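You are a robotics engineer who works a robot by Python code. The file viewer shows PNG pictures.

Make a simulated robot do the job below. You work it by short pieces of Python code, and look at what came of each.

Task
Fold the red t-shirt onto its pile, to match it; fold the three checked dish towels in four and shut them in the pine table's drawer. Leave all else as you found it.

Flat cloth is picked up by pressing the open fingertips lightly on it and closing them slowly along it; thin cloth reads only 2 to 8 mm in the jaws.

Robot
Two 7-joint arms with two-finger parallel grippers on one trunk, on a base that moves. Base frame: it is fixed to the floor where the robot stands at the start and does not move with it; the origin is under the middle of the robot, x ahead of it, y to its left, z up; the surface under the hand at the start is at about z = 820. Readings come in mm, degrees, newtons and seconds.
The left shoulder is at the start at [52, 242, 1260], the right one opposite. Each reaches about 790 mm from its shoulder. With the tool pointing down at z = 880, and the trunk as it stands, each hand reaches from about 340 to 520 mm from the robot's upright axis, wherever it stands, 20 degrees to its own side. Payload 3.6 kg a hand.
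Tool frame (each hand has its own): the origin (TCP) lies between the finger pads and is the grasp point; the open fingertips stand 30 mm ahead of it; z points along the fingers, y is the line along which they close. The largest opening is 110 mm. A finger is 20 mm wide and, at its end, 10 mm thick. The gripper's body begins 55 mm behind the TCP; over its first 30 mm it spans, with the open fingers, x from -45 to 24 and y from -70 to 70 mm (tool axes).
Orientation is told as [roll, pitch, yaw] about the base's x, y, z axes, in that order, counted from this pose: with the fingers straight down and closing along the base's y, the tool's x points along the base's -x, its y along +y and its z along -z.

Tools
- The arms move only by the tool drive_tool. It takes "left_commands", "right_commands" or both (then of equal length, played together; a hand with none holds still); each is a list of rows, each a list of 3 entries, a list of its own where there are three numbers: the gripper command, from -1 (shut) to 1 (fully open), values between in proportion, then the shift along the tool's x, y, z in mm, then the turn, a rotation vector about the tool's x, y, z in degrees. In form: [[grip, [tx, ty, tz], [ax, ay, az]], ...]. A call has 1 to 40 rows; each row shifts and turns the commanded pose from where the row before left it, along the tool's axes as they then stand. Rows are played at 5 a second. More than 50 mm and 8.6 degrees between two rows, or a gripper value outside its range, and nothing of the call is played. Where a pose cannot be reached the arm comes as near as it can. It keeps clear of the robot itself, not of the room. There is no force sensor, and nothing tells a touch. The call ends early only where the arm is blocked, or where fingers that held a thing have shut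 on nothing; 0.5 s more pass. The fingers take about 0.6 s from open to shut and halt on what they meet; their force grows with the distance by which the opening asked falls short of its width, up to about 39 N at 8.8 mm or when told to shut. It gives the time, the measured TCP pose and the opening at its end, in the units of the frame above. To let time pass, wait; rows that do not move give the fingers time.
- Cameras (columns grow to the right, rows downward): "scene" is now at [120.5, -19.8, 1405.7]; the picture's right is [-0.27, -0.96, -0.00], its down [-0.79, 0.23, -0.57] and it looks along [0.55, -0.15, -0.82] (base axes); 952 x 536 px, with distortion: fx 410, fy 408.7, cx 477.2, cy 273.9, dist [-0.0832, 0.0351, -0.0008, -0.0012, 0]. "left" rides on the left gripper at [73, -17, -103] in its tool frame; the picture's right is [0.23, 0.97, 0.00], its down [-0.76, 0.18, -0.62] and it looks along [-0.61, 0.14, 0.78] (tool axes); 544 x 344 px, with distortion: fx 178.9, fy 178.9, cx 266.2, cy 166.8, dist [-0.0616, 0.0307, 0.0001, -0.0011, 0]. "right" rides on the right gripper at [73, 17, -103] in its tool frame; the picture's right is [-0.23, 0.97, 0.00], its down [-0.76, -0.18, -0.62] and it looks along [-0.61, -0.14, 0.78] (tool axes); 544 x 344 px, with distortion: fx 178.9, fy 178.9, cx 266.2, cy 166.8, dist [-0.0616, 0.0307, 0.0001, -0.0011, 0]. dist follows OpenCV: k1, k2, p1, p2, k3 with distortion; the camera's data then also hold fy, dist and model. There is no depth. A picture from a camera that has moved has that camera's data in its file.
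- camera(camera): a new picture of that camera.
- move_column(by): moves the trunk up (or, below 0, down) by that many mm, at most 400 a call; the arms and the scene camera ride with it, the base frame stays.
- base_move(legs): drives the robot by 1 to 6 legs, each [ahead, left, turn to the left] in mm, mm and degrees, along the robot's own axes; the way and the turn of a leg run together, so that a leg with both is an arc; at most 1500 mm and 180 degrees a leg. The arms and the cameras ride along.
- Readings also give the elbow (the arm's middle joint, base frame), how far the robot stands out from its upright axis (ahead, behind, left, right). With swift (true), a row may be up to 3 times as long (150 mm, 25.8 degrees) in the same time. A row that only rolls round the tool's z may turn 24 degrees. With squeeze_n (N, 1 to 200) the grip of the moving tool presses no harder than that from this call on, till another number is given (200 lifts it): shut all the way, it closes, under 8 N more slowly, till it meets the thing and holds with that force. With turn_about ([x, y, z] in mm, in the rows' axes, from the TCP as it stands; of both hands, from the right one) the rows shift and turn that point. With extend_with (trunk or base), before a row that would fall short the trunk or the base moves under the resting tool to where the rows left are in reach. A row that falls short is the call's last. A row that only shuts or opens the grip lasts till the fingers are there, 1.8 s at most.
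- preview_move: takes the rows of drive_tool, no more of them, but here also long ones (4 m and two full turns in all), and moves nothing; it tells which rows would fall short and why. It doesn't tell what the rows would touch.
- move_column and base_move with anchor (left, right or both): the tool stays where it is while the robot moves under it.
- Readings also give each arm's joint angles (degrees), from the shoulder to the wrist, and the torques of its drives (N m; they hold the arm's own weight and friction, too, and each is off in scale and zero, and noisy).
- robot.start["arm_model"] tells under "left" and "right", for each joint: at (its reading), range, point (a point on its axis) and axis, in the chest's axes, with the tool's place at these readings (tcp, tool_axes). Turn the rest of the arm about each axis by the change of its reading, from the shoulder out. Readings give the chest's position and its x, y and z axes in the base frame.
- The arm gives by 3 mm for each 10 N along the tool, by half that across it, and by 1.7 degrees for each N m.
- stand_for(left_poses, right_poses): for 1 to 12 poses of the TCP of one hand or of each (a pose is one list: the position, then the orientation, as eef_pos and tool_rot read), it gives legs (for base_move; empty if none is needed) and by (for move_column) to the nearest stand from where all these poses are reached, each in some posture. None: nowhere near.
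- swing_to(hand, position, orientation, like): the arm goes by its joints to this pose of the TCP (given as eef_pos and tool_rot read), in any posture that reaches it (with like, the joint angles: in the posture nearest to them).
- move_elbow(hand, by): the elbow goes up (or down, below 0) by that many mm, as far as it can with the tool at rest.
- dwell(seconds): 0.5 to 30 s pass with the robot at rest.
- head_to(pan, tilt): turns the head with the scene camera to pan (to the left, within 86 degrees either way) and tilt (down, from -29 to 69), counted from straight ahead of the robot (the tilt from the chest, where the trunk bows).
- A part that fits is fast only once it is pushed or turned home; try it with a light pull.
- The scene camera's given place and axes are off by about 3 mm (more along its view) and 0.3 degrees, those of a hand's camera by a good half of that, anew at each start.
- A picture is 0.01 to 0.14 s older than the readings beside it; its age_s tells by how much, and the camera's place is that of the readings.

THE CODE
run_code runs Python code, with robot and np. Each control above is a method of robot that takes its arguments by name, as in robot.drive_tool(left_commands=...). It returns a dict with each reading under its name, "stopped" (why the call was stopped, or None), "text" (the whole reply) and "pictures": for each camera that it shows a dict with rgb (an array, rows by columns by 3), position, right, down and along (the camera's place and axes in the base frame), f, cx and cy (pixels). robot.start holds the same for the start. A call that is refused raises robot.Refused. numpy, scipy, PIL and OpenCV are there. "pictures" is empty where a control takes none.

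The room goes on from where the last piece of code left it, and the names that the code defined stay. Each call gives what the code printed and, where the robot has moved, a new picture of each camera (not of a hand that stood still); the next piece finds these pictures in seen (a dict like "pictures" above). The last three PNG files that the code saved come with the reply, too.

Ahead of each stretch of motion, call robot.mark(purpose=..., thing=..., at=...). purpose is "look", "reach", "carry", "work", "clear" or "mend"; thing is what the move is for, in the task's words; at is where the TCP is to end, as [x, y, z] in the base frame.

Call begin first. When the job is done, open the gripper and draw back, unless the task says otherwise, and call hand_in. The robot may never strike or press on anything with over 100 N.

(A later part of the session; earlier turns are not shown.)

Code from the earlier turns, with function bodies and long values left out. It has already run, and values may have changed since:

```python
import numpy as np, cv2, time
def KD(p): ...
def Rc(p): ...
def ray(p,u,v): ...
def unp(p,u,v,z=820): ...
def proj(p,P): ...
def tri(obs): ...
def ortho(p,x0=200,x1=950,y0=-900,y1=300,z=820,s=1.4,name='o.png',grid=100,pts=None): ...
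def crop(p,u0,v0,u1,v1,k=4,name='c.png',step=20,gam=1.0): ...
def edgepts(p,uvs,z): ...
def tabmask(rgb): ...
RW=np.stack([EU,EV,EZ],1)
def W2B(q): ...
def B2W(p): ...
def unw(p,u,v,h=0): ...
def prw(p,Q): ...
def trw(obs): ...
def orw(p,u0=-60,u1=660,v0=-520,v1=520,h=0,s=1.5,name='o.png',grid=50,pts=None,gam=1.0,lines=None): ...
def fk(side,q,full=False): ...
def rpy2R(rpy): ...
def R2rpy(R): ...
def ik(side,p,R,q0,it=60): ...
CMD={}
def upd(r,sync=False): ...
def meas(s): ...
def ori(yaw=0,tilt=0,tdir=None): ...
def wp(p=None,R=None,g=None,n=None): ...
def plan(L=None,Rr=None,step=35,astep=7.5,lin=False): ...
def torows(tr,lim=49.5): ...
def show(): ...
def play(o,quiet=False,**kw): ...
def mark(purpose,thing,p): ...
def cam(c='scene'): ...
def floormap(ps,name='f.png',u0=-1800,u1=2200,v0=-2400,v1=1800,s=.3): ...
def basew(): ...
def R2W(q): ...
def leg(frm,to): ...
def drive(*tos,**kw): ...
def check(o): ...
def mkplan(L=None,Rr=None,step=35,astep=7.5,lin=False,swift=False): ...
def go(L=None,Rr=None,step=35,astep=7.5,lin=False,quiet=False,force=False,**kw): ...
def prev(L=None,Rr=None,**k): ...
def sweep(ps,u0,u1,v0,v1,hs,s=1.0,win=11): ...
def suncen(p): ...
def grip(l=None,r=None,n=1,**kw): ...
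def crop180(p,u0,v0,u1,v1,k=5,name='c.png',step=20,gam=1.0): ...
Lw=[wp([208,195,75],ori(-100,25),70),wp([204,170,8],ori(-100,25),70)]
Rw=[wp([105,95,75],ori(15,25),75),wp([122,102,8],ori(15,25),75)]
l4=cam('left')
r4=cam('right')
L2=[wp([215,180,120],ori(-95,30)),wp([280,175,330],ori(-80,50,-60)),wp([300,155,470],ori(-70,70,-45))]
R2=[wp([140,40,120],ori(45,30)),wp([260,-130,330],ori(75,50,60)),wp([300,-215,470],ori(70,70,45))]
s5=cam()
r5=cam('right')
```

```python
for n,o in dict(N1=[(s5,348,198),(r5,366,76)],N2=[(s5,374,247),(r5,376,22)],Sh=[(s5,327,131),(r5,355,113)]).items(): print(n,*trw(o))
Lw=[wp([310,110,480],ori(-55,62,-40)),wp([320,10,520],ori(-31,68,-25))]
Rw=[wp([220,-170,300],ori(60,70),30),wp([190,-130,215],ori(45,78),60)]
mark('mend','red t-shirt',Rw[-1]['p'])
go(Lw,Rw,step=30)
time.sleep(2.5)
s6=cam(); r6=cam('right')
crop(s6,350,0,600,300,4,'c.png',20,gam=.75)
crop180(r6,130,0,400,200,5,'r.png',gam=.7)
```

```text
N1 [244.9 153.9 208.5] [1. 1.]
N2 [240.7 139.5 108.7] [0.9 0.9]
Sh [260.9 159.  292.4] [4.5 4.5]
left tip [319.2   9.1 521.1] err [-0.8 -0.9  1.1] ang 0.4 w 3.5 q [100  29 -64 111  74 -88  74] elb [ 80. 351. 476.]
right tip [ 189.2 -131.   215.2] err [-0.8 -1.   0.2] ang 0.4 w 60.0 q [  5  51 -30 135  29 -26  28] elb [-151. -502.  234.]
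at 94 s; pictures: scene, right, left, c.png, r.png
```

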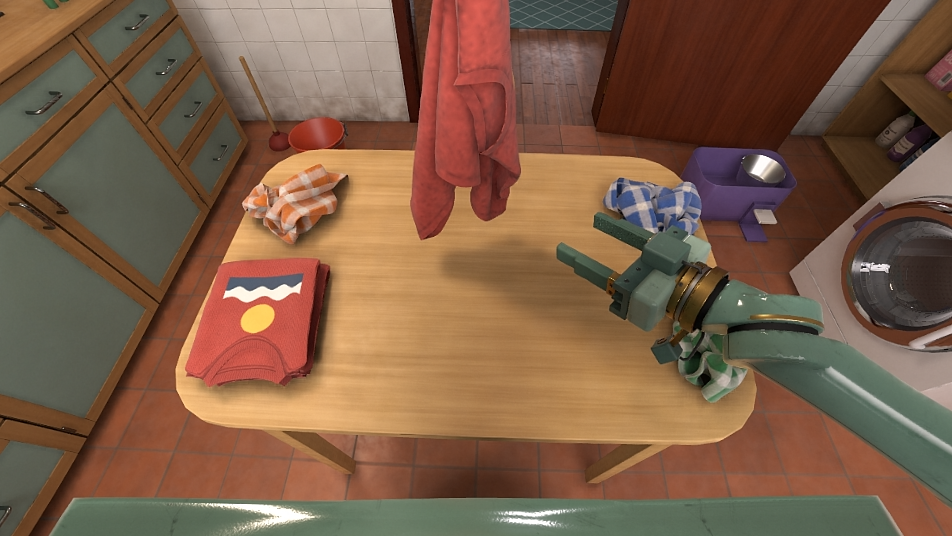

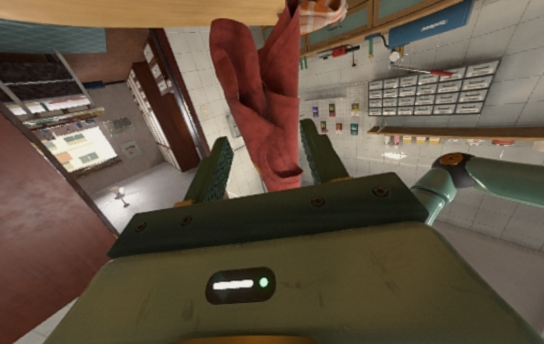

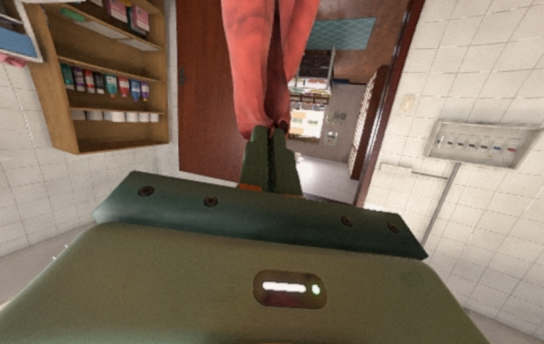

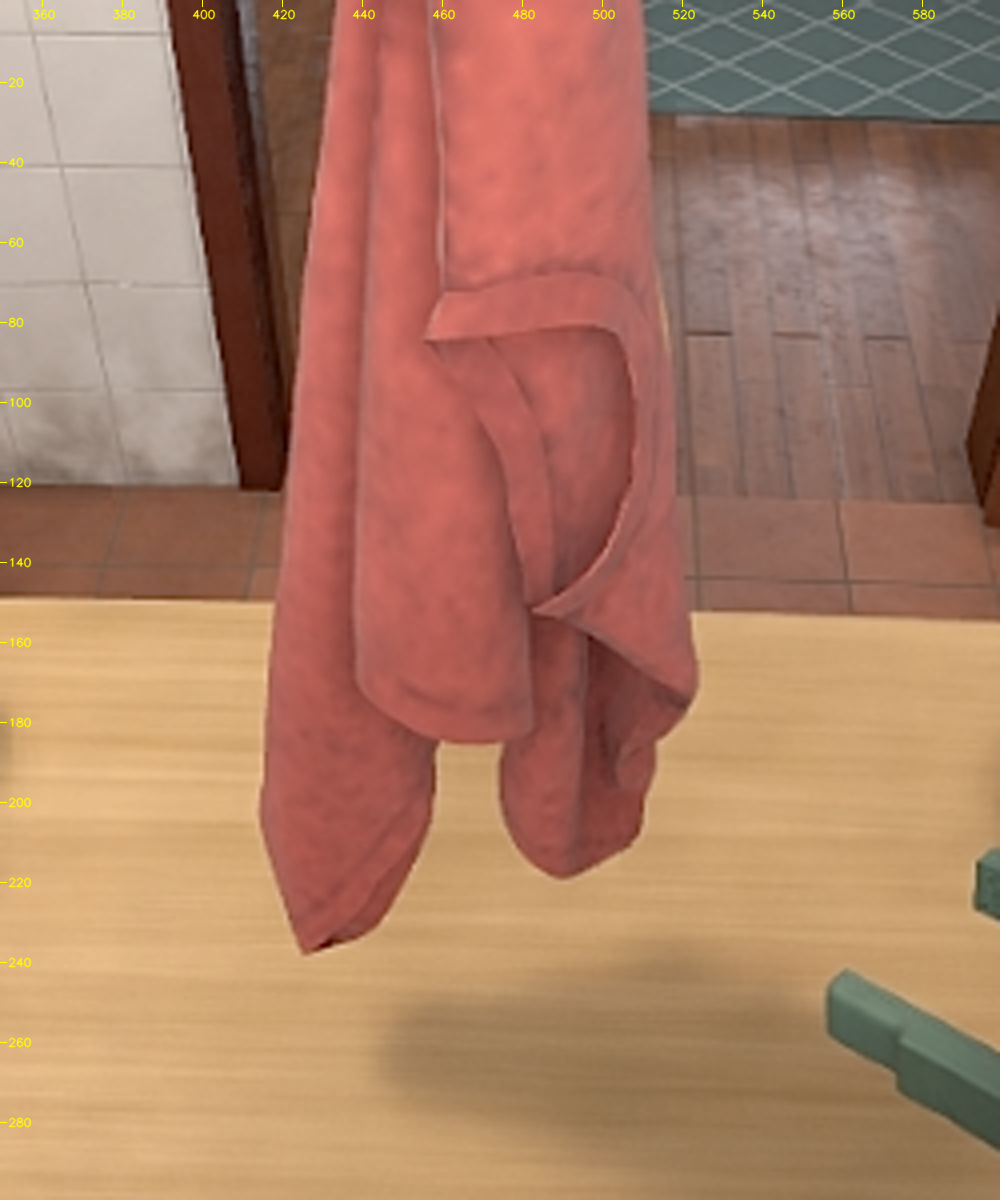

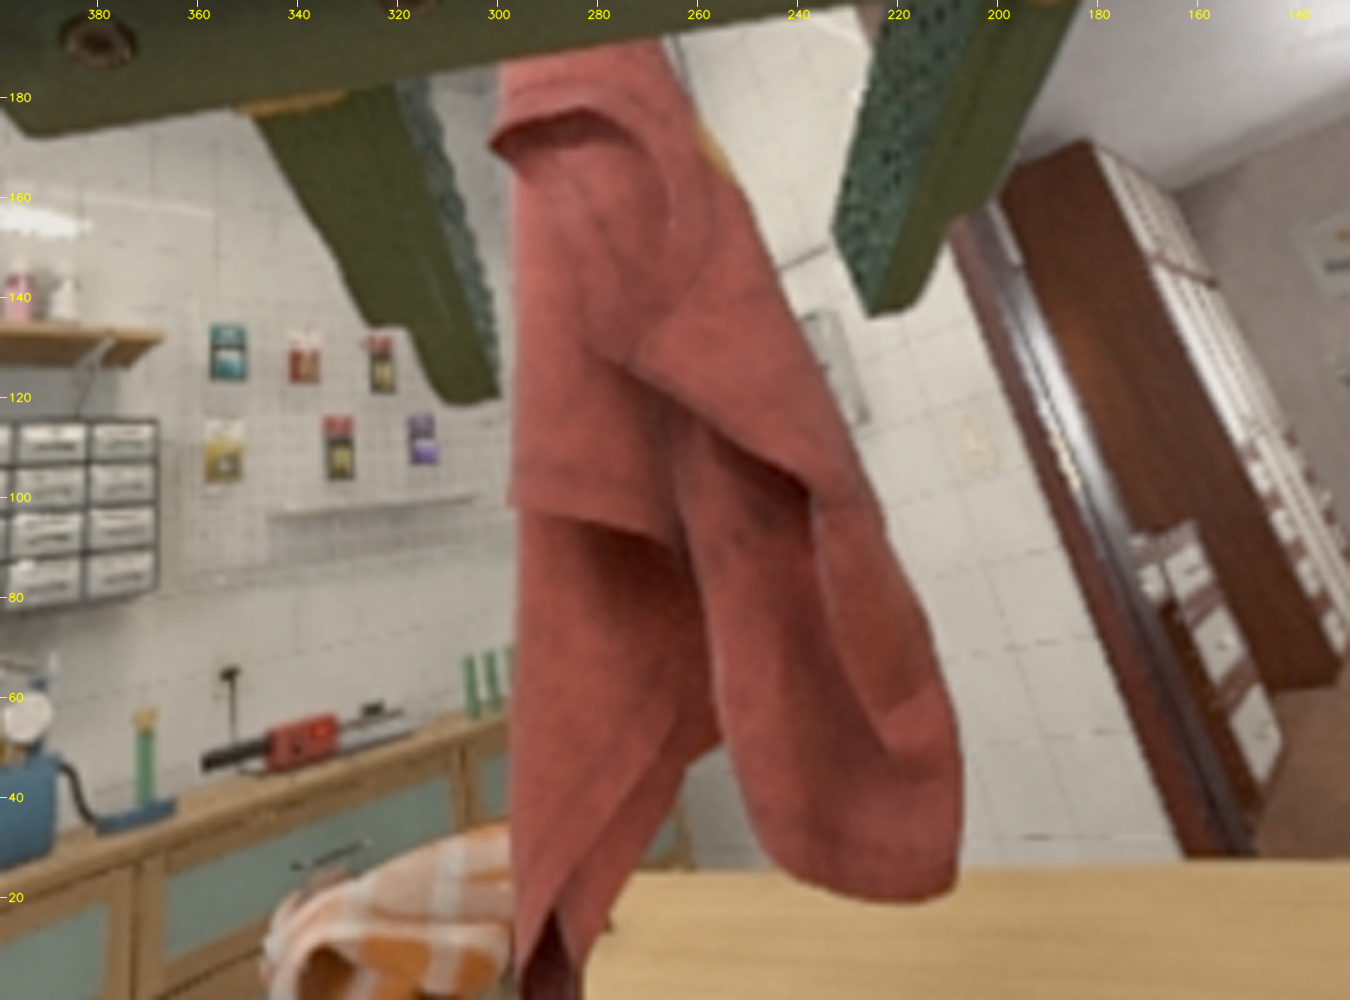

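```python
for n,o in dict(N1=[(s6,456,84),(r6,301,170)],N2=[(s6,483,152),(r6,279,131)],N2b=[(s6,496,156),(r6,273,126)],Sh=[(s6,521,175),(r6,238,101)],Sh2=[(s6,523,168),(r6,228,105)],St=[(s6,505,196),(r6,222,50)],lobe=[(s6,490,218),(r6,235,22)],back=[(s6,482,180),(r6,264,90)],bk2=[(s6,440,170),(r6,297,99)]).items(): print(n,*trw(o))
```

```text
N1 [284.8  11.1 342.9] [0.8 0.8]
N2 [289.  -19.8 250.9] [2.7 2.7]
N2b [290.2 -33.6 240.6] [1.1 1.1]
Sh [311.9 -70.4 190.5] [0.7 0.7]
Sh2 [328.4 -76.1 191.4] [2.4 2.4]
St [343.4 -52.6 117.2] [0.3 0.3]
lobe [323.1 -30.6  88.4] [0.9 0.9]
back [308.1 -17.6 184.8] [1.4 1.4]
bk2 [292.6  38.7 214.2] [0.1 0.1]
at 94 s; pictures: none, as the robot has not moved
```

```python
def nrm(a): a=np.array(a,float); return a/np.linalg.norm(a)
def Rzx(z,x):
    z=nrm(z); x=np.array(x,float); x=nrm(x-z*(x@z)); return np.stack([x,np.cross(z,x),z],1)
Rg=Rzx([.95,.22,-.2],[22,-36,-51]); e=np.array([305,-58,207.])
Rw=[wp(e-45*Rg[:,2],Rg,55),wp(e+22*Rg[:,2],Rg,55)]
prev(None,Rw+[wp([330,-110,300],ori(45,60)),wp([330,-160,450],ori(90,25))])
mark('mend','red t-shirt',Rw[-1]['p'])
go(None,Rw,step=25)
r7=cam('right'); s7=cam()
crop(s7,400,50,620,300,4,'c.png',20,gam=.75)
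crop180(r7,130,0,400,200,5,'r.png',gam=.7)
```

```text
23 rows: every row is in reach
left tip [319.4   9.7 520.6] err [-0.6 -0.3  0.6] ang 0.3 w 3.5 q [100  29 -64 111  74 -88  74] elb [ 79. 352. 476.]
right tip [326.3 -53.4 203.1] err [ 0.4 -0.2  0.6] ang 0.4 w 54.0 q [ 22  11 -41 110 -11 -59  20] elb [ -70. -304.  152.]
at 97 s; pictures: scene, right, c.png, r.png
```

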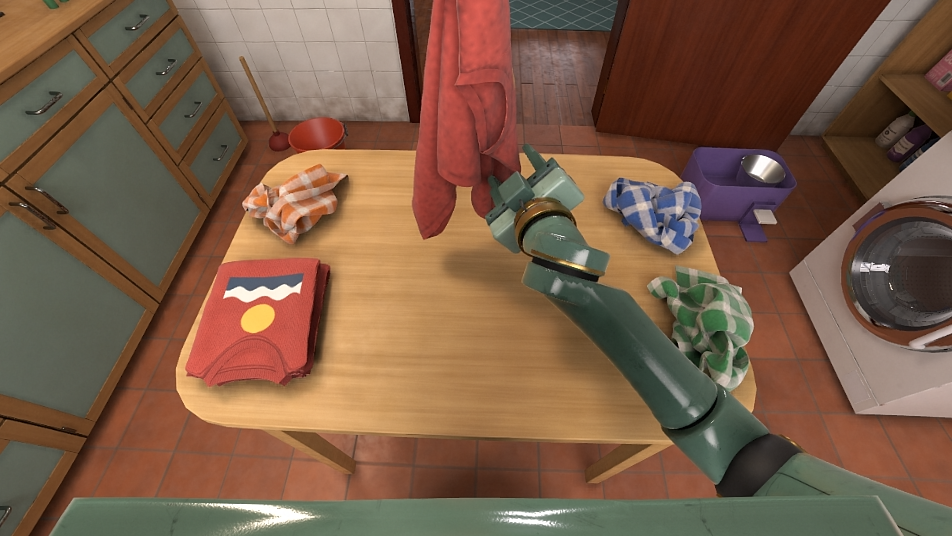

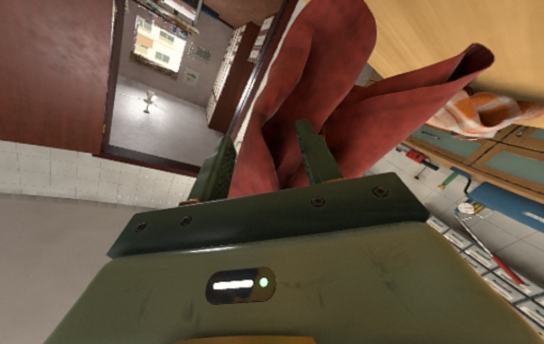

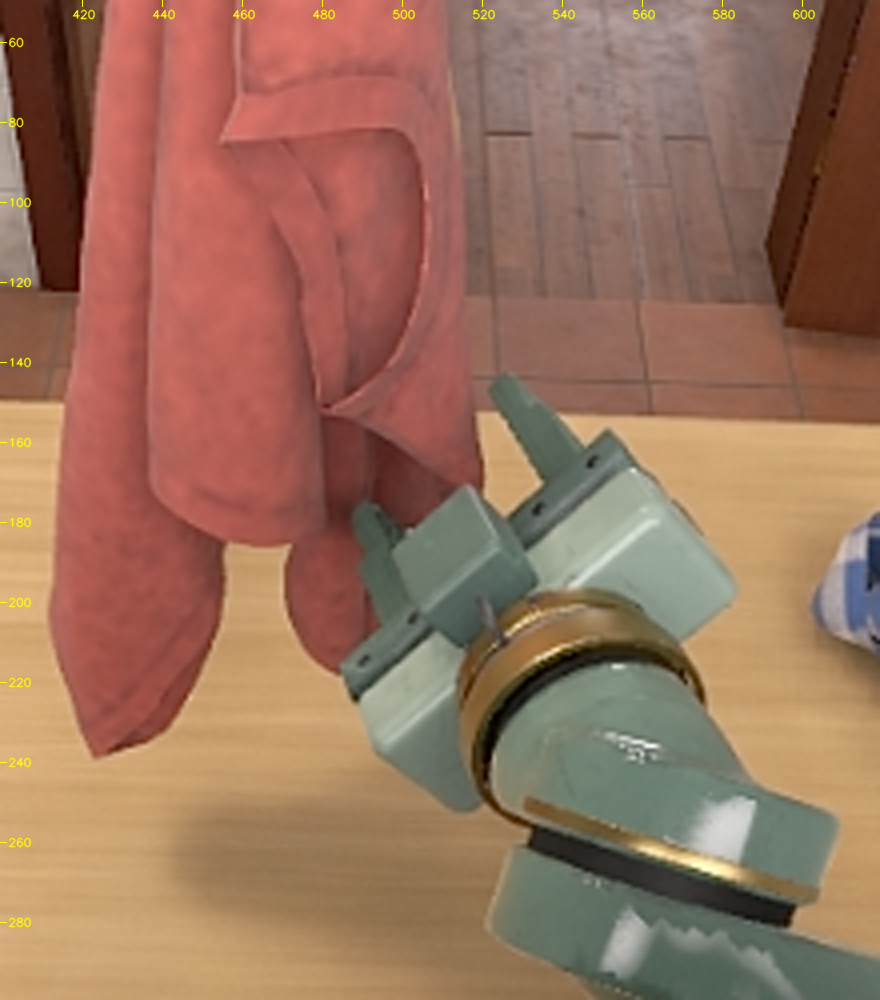

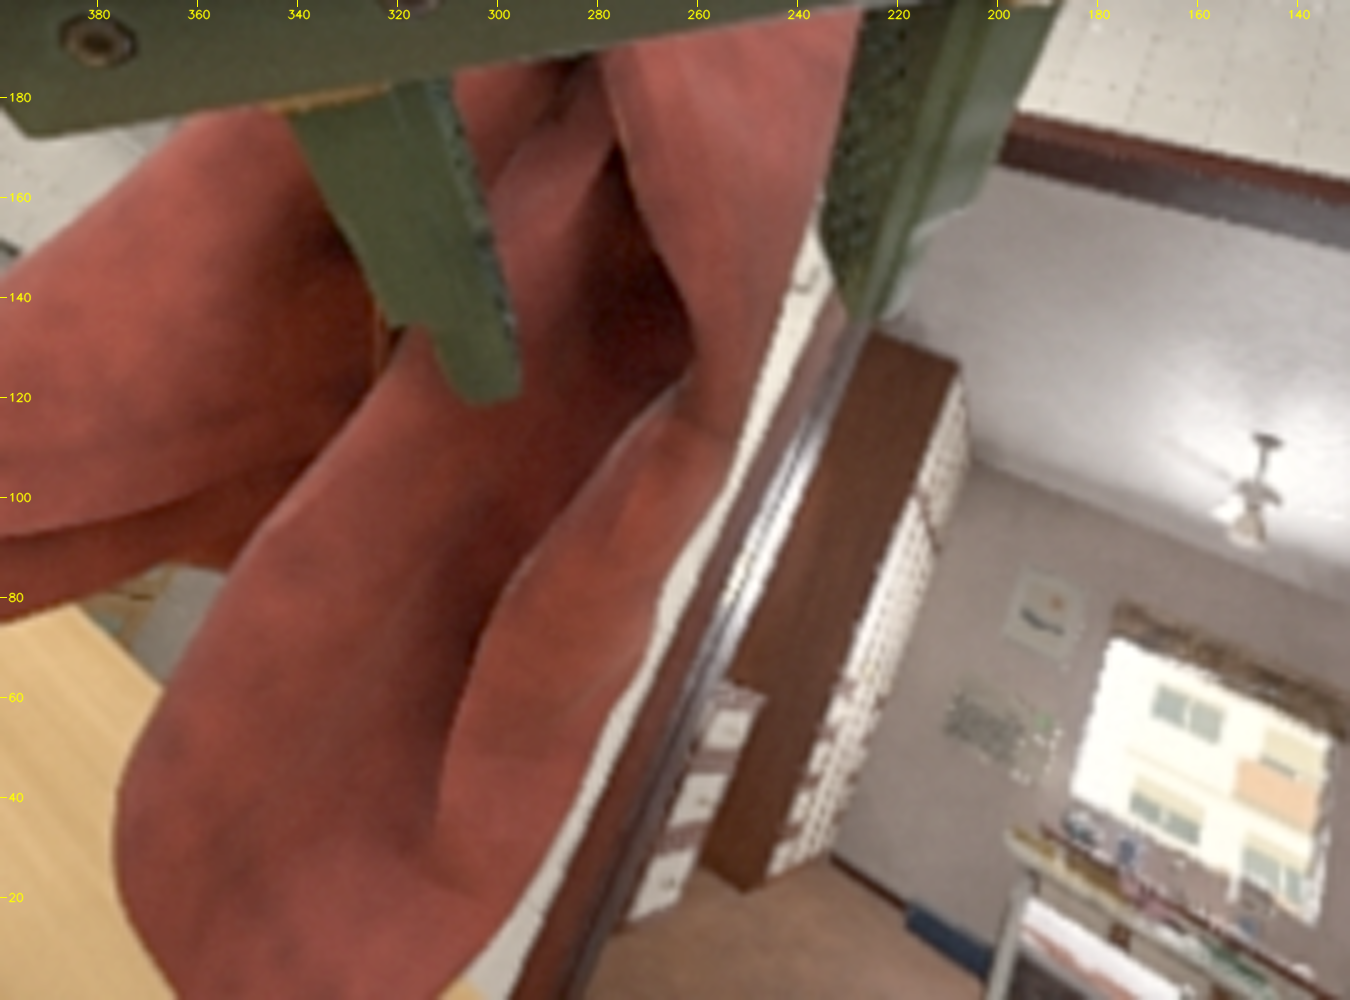

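```python
c=CMD['right']; p=c['p']+5*c['R'][:,2]-4*c['R'][:,1]
go(None,[wp(p,None,35,n=1),wp(g=0,n=2),wp(n=1)])
mark('work','red t-shirt',[300,-150,470])
go([wp([315,60,490],ori(-50,68,-40)),wp([300,135,445],ori(-75,65,-60))],[wp([320,-110,310],ori(45,65)),wp([300,-150,470],ori(85,30))],step=28)
upd(robot.head_to(pan=0,tilt=42))
time.sleep(1.5)
s8=cam()
crop(s8,230,0,730,400,3,'c.png',20,gam=.75)
```

```text
left tip [319.3   9.9 520.4] err [-0.7 -0.1  0.4] ang 0.3 w 3.5 q [100  29 -64 111  74 -88  74] elb [ 79. 352. 476.]
right tip [331.6 -55.  204.8] err [-0.3 -0.1  0.7] ang 0.2 w 2.5 q [ 23  10 -41 109 -11 -60  19] elb [ -65. -302.  153.]
left tip [299.5 134.7 445.4] err [-0.5 -0.3  0.4] ang 0.2 w 3.5 q [ 79  53 -49 102 122 -67 -15] elb [ -6. 457. 401.]
right tip [ 299.4 -150.4  470.1] err [-0.6 -0.4  0.1] ang 0.2 w 2.5 q [ 100   29  -51   71  150 -134   17] elb [ 102. -388.  481.]
at 105 s; pictures: scene, right, left, c.png
```

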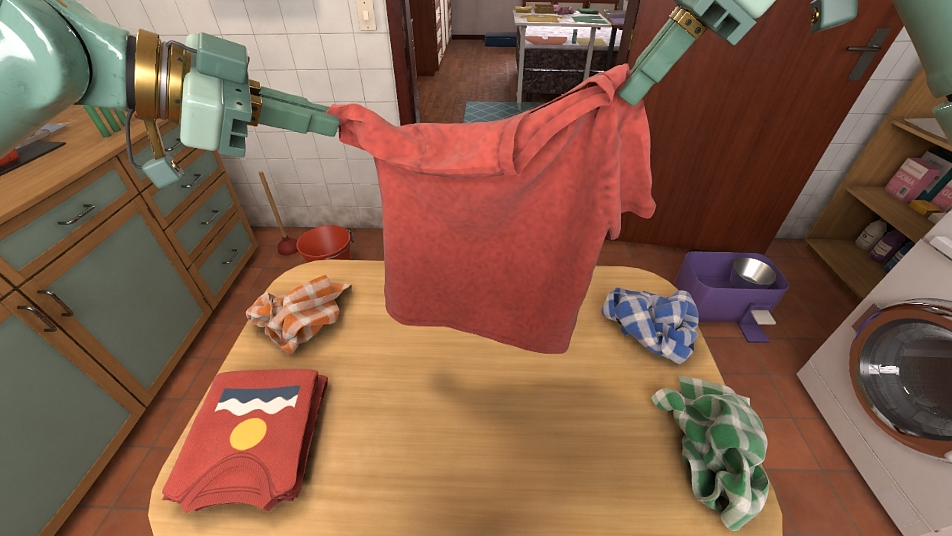

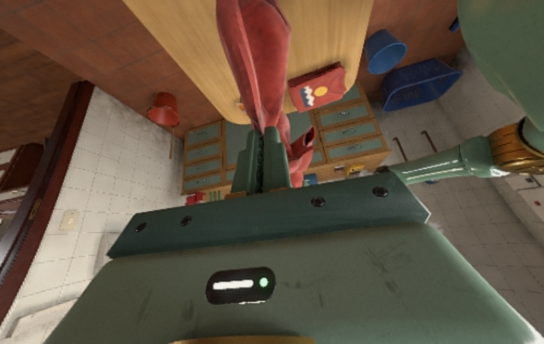

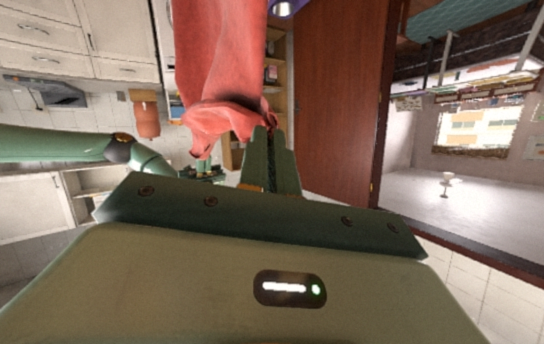

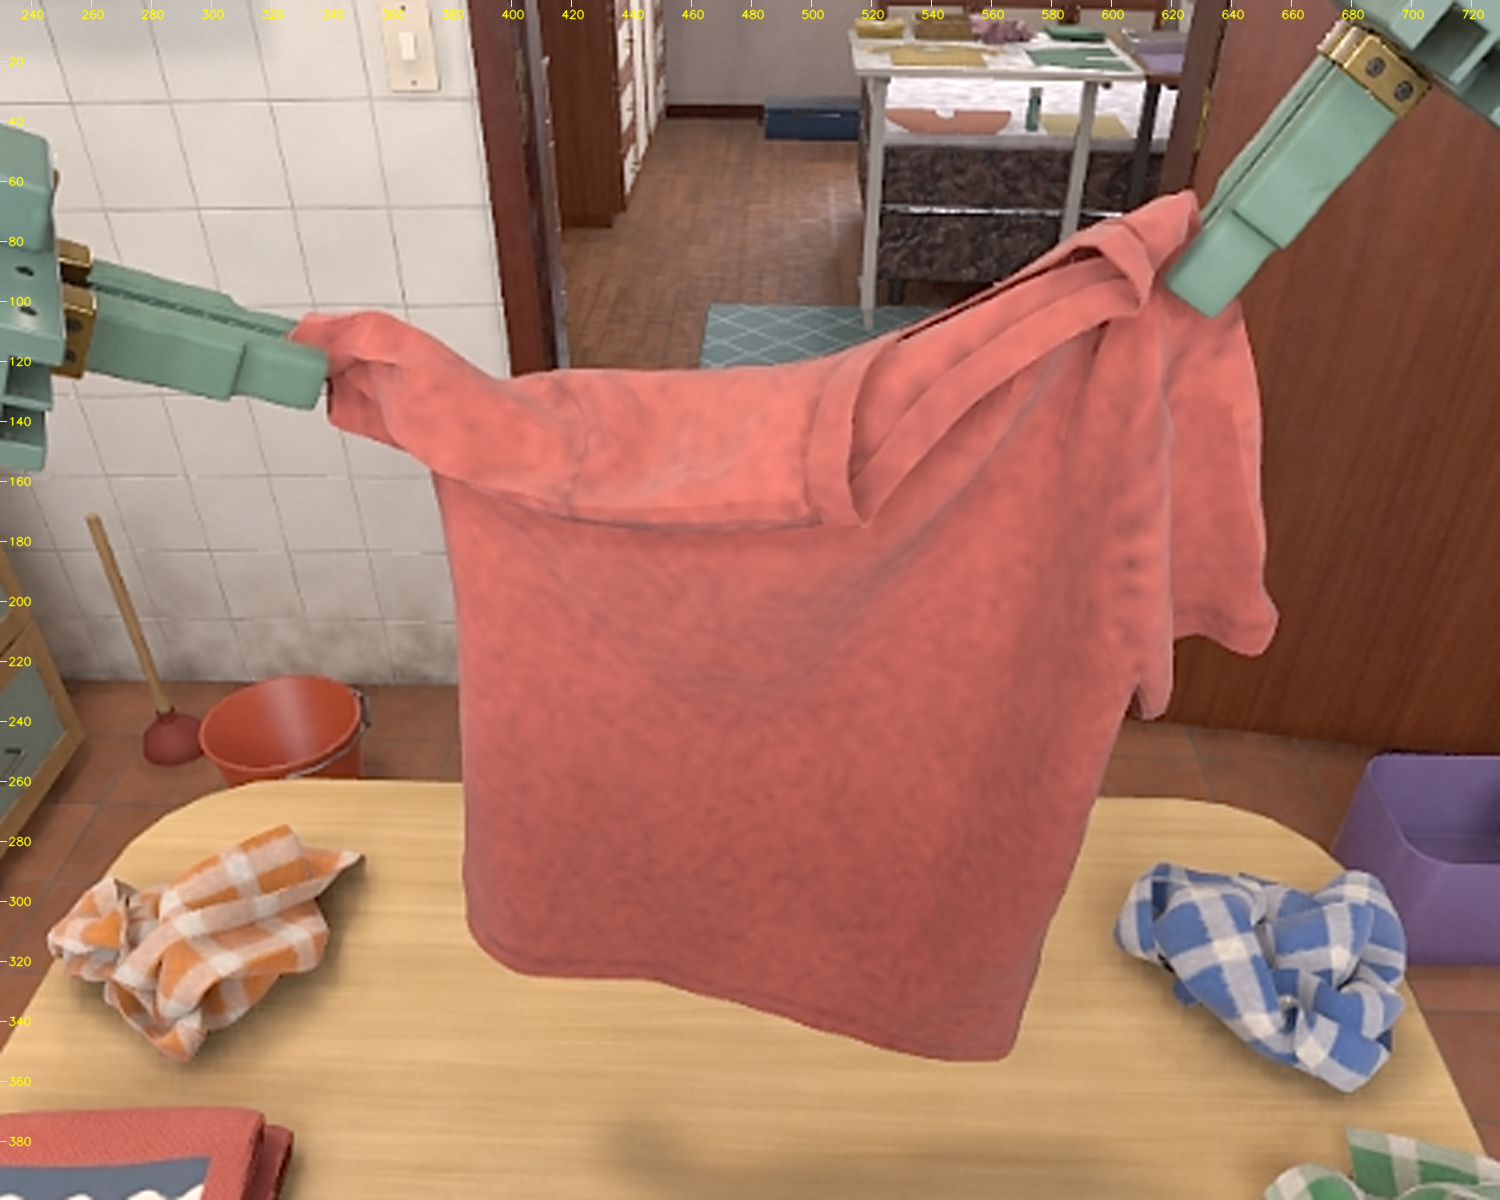

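```python
def unpu(p,u,v,U):
    o=B2W(p['position']); d=ray(p,u,v)@RW; return o+d*(U-o[0])/d[0]
for q in [(555,352),(405,324),(385,305),(566,349),(650,215),(515,175),(420,172)]: print(q,unpu(s8,*q,300))
def arc(u0,L,v,n=6,hend=8,du=0):
    # hand path that lays a hanging length L down away from u0
    return [np.array([u0+du+L*t,v,hend+(L-hend)*(1-t)**1.0*1.0]) for t in np.linspace(0,1,n)]
Lw=[wp([150,158,420],ori(-90,65)),wp([45,160,370],ori(-90,65)),wp([45,160,320],ori(-90,62))]
Rw=[wp([150,-140,470],ori(90,35)),wp([45,-138,430],ori(90,35)),wp([45,-138,380],ori(90,35))]
prev(Lw,Rw)
```

```text
(555, 352) [ 300.  -136.6   65.5]
(405, 324) [300.  100.8 126.1]
(385, 305) [300.  125.4 167.6]
(566, 349) [ 300.  -153.3   74. ]
(650, 215) [ 300.  -215.8  334.2]
(515, 175) [300.  -51.9 382.6]
(420, 172) [300.   53.4 384.5]
11 rows: every row is in reach
at 105 s; pictures: scene
```

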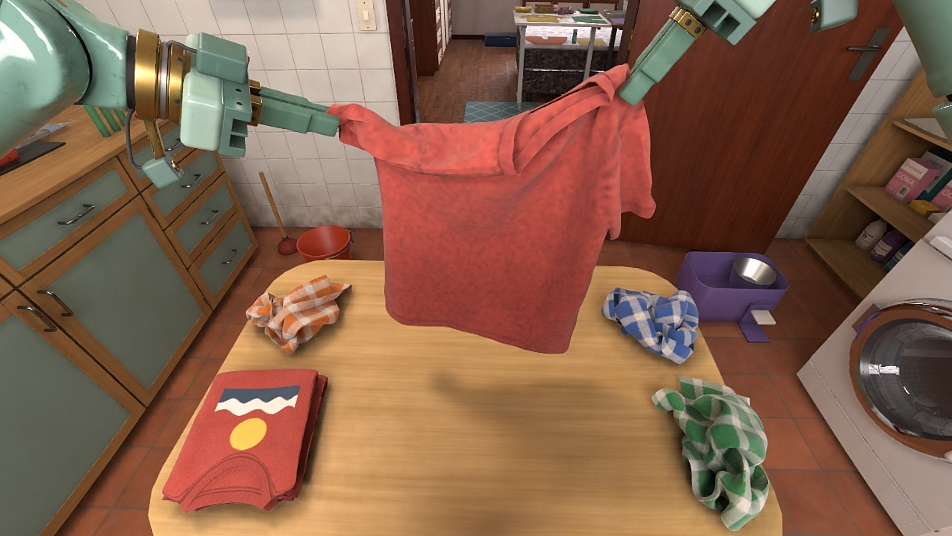

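```python
Lw=[wp([150,160,415],ori(-90,65)),wp([30,162,375],ori(-90,65)),wp([25,162,345],ori(-90,65),n=4),wp([125,162,255],ori(-85,58,-80)),wp([225,162,155],ori(-80,48,-65)),wp([315,162,55],ori(-75,38,-55)),wp([345,162,16],ori(-75,35,-50))]
Rw=[wp([150,-140,475],ori(90,35)),wp([30,-138,445],ori(90,35)),wp([25,-138,415],ori(90,35),n=4),wp([125,-138,325],ori(85,38,75)),wp([225,-138,228],ori(78,42,60)),wp([325,-138,122],ori(70,46,48)),wp([418,-138,16],ori(62,50,40))]
mark('work','red t-shirt',Rw[-1]['p'])
go(Lw,Rw,step=30)
upd(robot.head_to(pan=0,tilt=56))
s9=cam(); orw(s9,-60,560,-400,350,s=2,gam=.8)
```

```text
left tip [344.7 162.4  16. ] err [-0.3  0.4  0. ] ang 0.0 w 3.4 q [ 42  26 -38  70  79 -70 -41] elb [-14. 340. 222.]
right tip [ 418.  -137.6   17.1] err [-0.   0.4  1.1] ang 0.4 w 2.5 q [ 40  15 -31  59  66 -47 -43] elb [  15. -327.  205.]
at 114 s; pictures: scene, right, left, o.png
```

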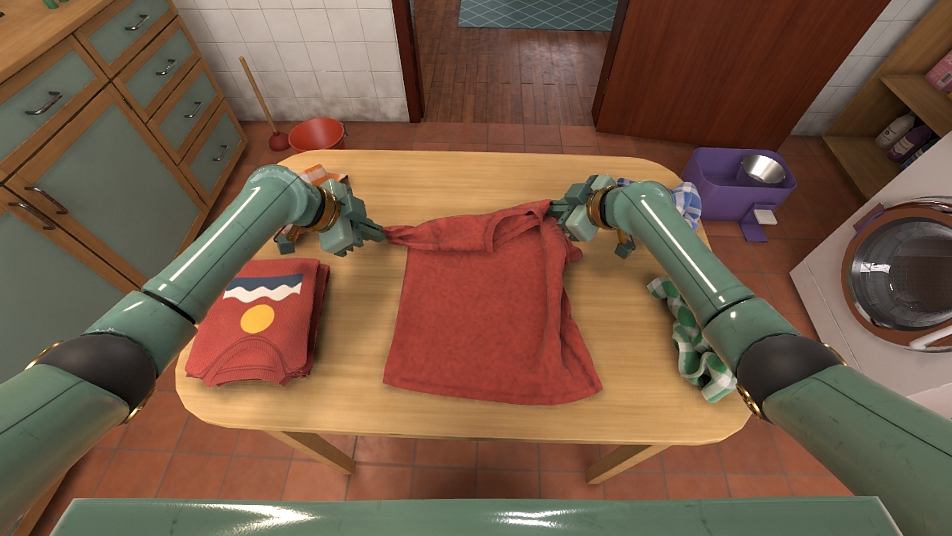

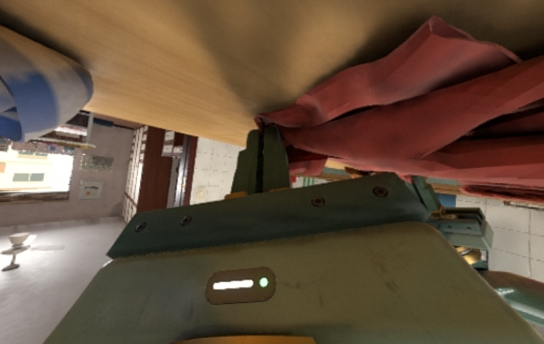

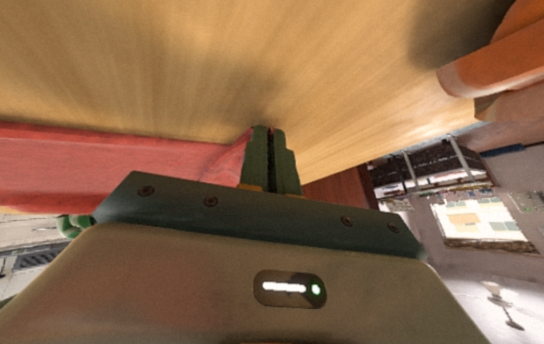

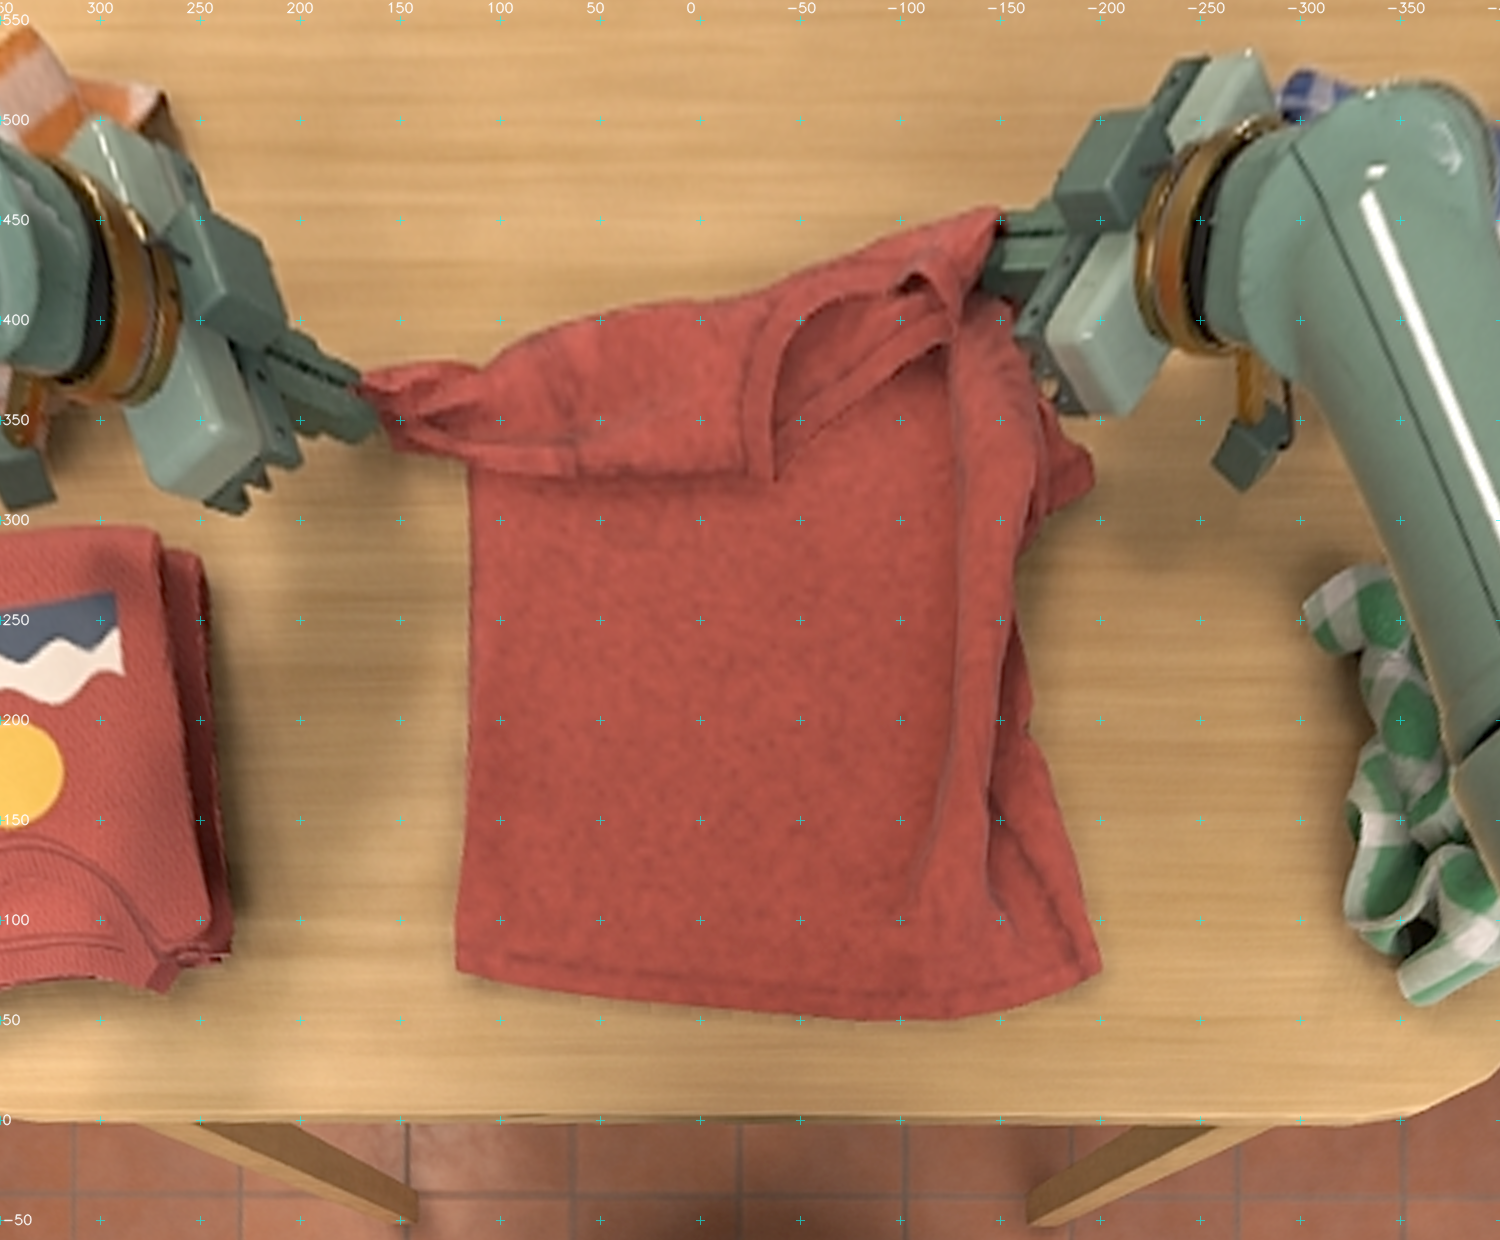

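```python
mark('reach','red t-shirt shoulder',[335,60,65])
go([wp(g=35,n=2),wp([342,175,60],ori(-80,30,-70),40),wp([330,75,70],ori(-90,20),45)])
l10=cam('left'); s10=cam()
crop(s10,340,170,620,300,5,'c.png',10,gam=.75)
crop180(l10,130,0,400,200,5,'l.png',gam=.8)
```

```text
left tip [329.6  75.1  70.1] err [-0.4  0.1  0.1] ang 0.4 w 44.7 q [  61   12  -49   56   94 -102  -31] elb [ 65. 266. 281.]
right tip [ 418.5 -138.4   17.2] err [ 0.5 -0.4  1.2] ang 0.4 w 2.5 q [ 40  15 -31  59  66 -47 -43] elb [  15. -327.  206.]
at 117 s; pictures: scene, left, c.png, l.png
```

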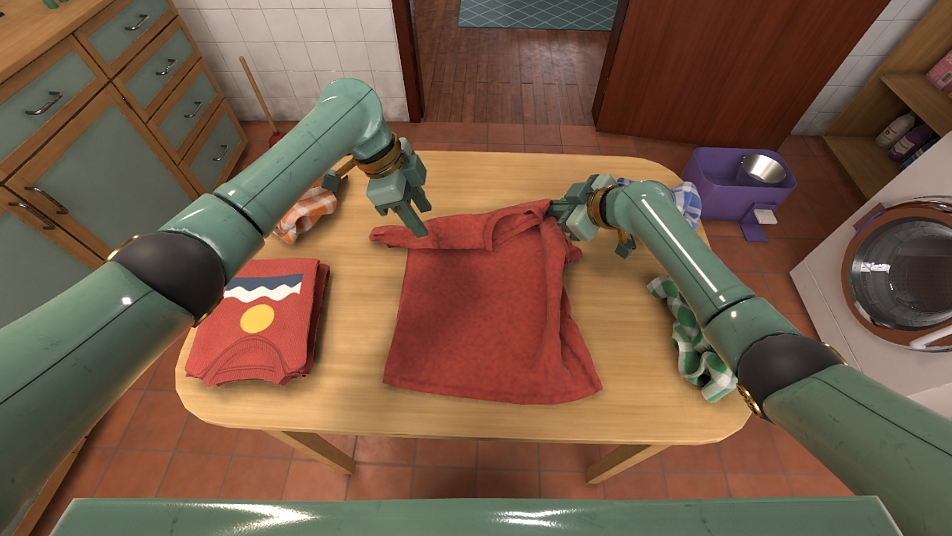

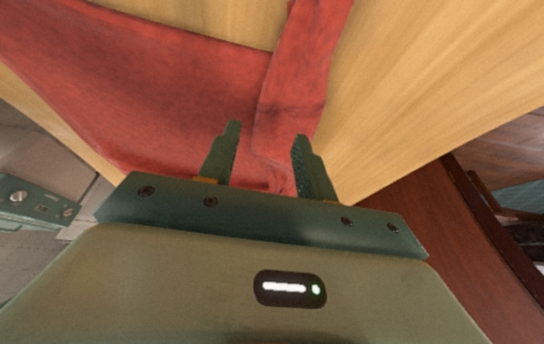

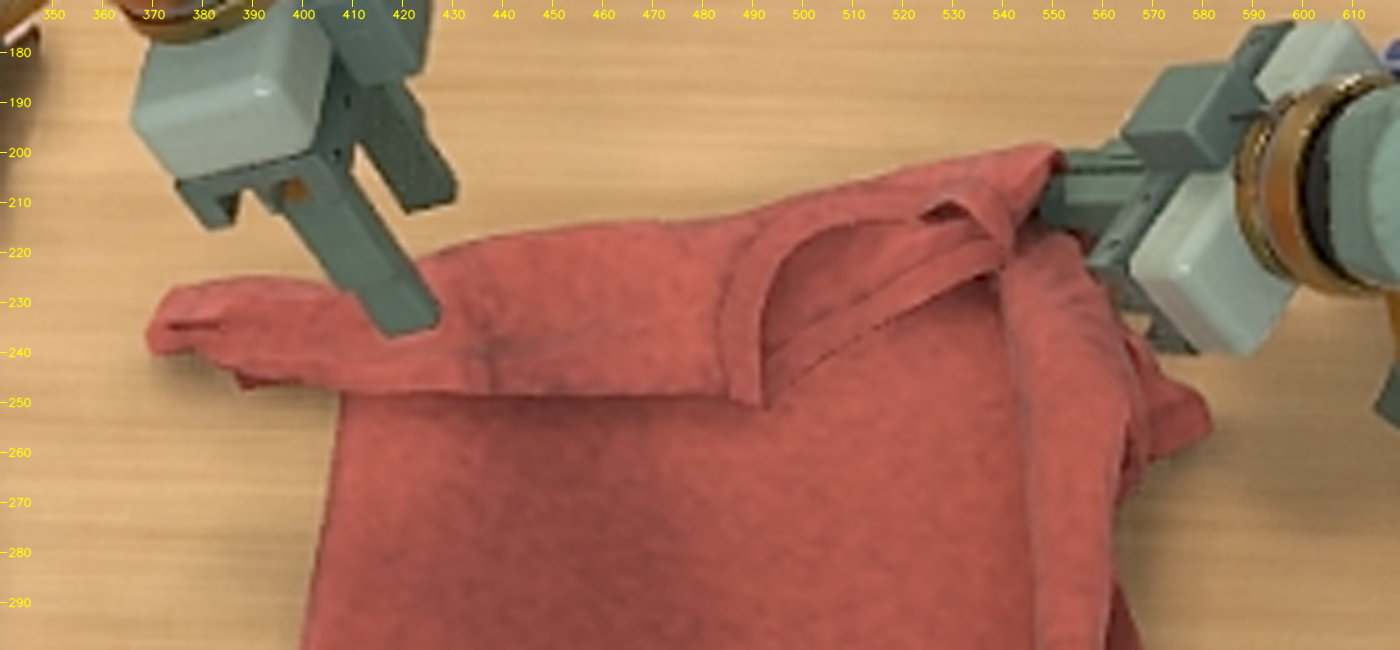

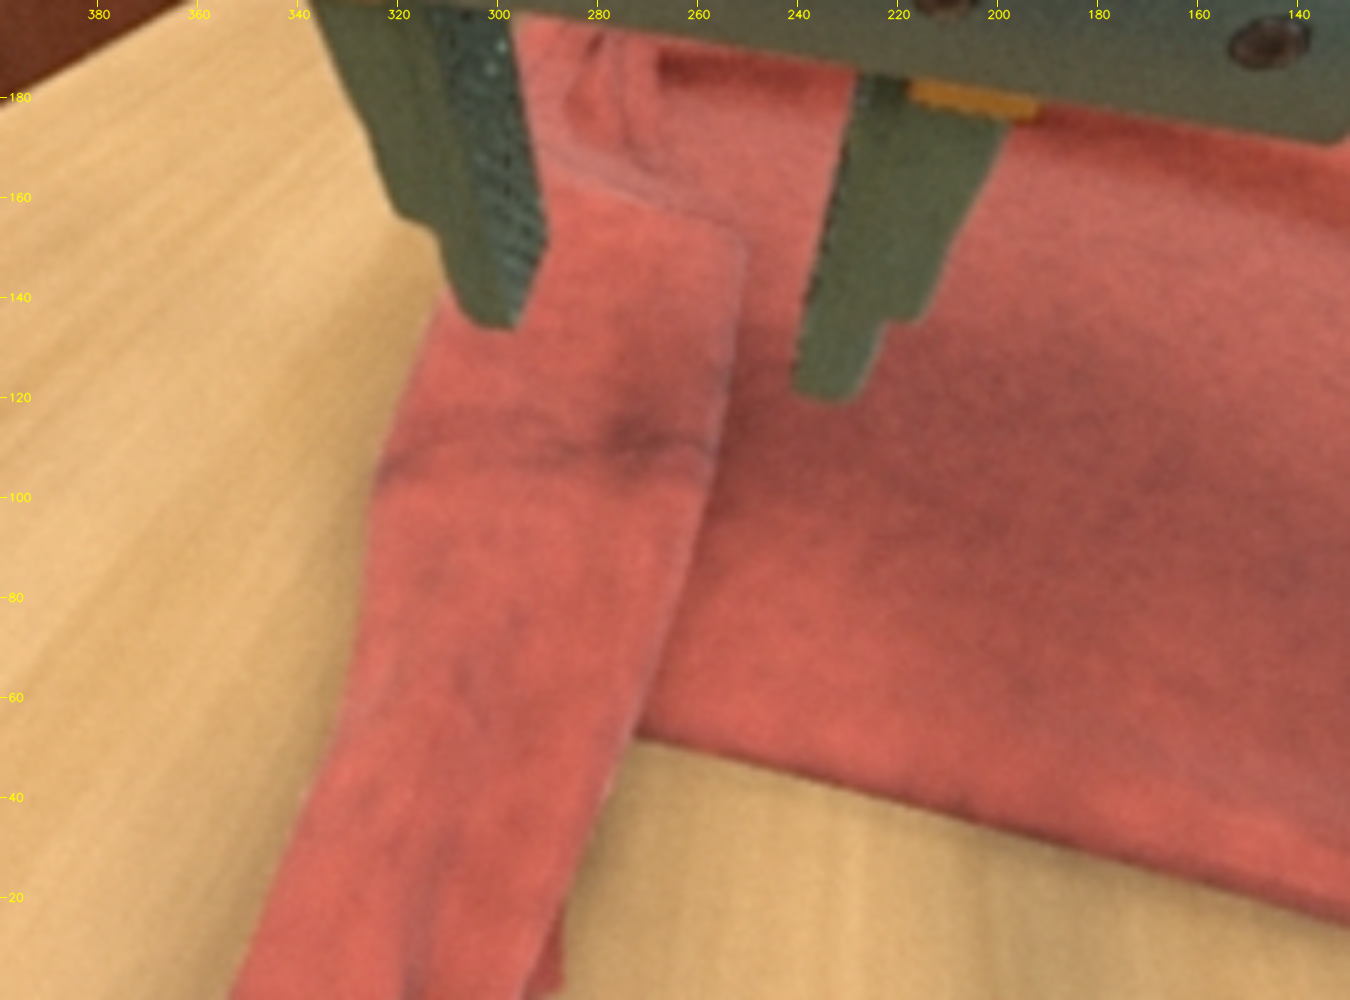

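```python
for n,o in dict(Sh=[(s10,437,248),(l10,257,108)],dim=[(s10,437,240),(l10,274,112)],fold=[(s10,429,220),(l10,323,107)],cross=[(s10,408,248),(l10,273,52)],N1=[(s10,485,249),(l10,251,151)],N1b=[(s10,493,251),(l10,250,156)]).items(): print(n,*trw(o))
# check finger tip projection in the scene camera
p,R=meas('left')
for sg in (1,-1): print(prw(s10,[p+sg*R[:,1]*(22.4+5)]),prw(l10,[p+sg*R[:,1]*22.4+10*R[:,0],p+sg*R[:,1]*22.4-10*R[:,0]]))
```

```text
Sh [317.   60.1  15.2] [2.5 2.5]
dim [335.2  61.4  16.3] [3.3 3.3]
fold [382.7  81.1  15.4] [3.1 3.1]
cross [321.8 114.1   4.5] [1. 1.]
N1 [321.6 -23.8  11. ] [3. 3.]
N1b [321.  -38.5   8.8] [4.4 4.4]
[[428.6 208.3]] [[295.1 133. ]
 [287.9 152.4]]
[[425.1 233.1]] [[241.8 121.6]
 [238.4 142.7]]
at 117 s; pictures: none, as the robot has not moved
```

```python
mark('reach','red t-shirt shoulder',[333,36,9])
go([wp([333,42,30],ori(-90,20),46),wp([333,36,8.5],None,46,n=2)],None,quiet=True)
go([wp(g=0,n=4)])
mark('work','red t-shirt',[448,66,18])
Lw=[wp([345,42,45],ori(-85,25,-75)),wp([400,58,70],ori(-72,42,-45))]
go(Lw,step=25)
s11=cam(); crop(s11,340,130,620,300,5,'c.png',10,gam=.75)
```

```text
left tip [332.8  36.5   8.7] err [-0.2  0.5  0.2] ang 0.3 w 2.9 q [ 61   2 -50  37  85 -88 -44] elb [ 67. 210. 279.]
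right tip [ 418.4 -138.5   17.1] err [ 0.4 -0.5  1.1] ang 0.4 w 2.5 q [ 40  15 -31  59  66 -47 -43] elb [  15. -327.  206.]
left tip [398.9  57.9  70.1] err [-1.1 -0.1  0.1] ang 0.3 w 2.9 q [ 50  14 -43  64  69 -63 -32] elb [ 31. 280. 239.]
right tip [ 418.5 -138.4   17.1] err [ 0.5 -0.4  1.1] ang 0.4 w 2.5 q [ 40  15 -31  59  66 -47 -43] elb [  15. -327.  206.]
at 127 s; pictures: scene, left, c.png
```

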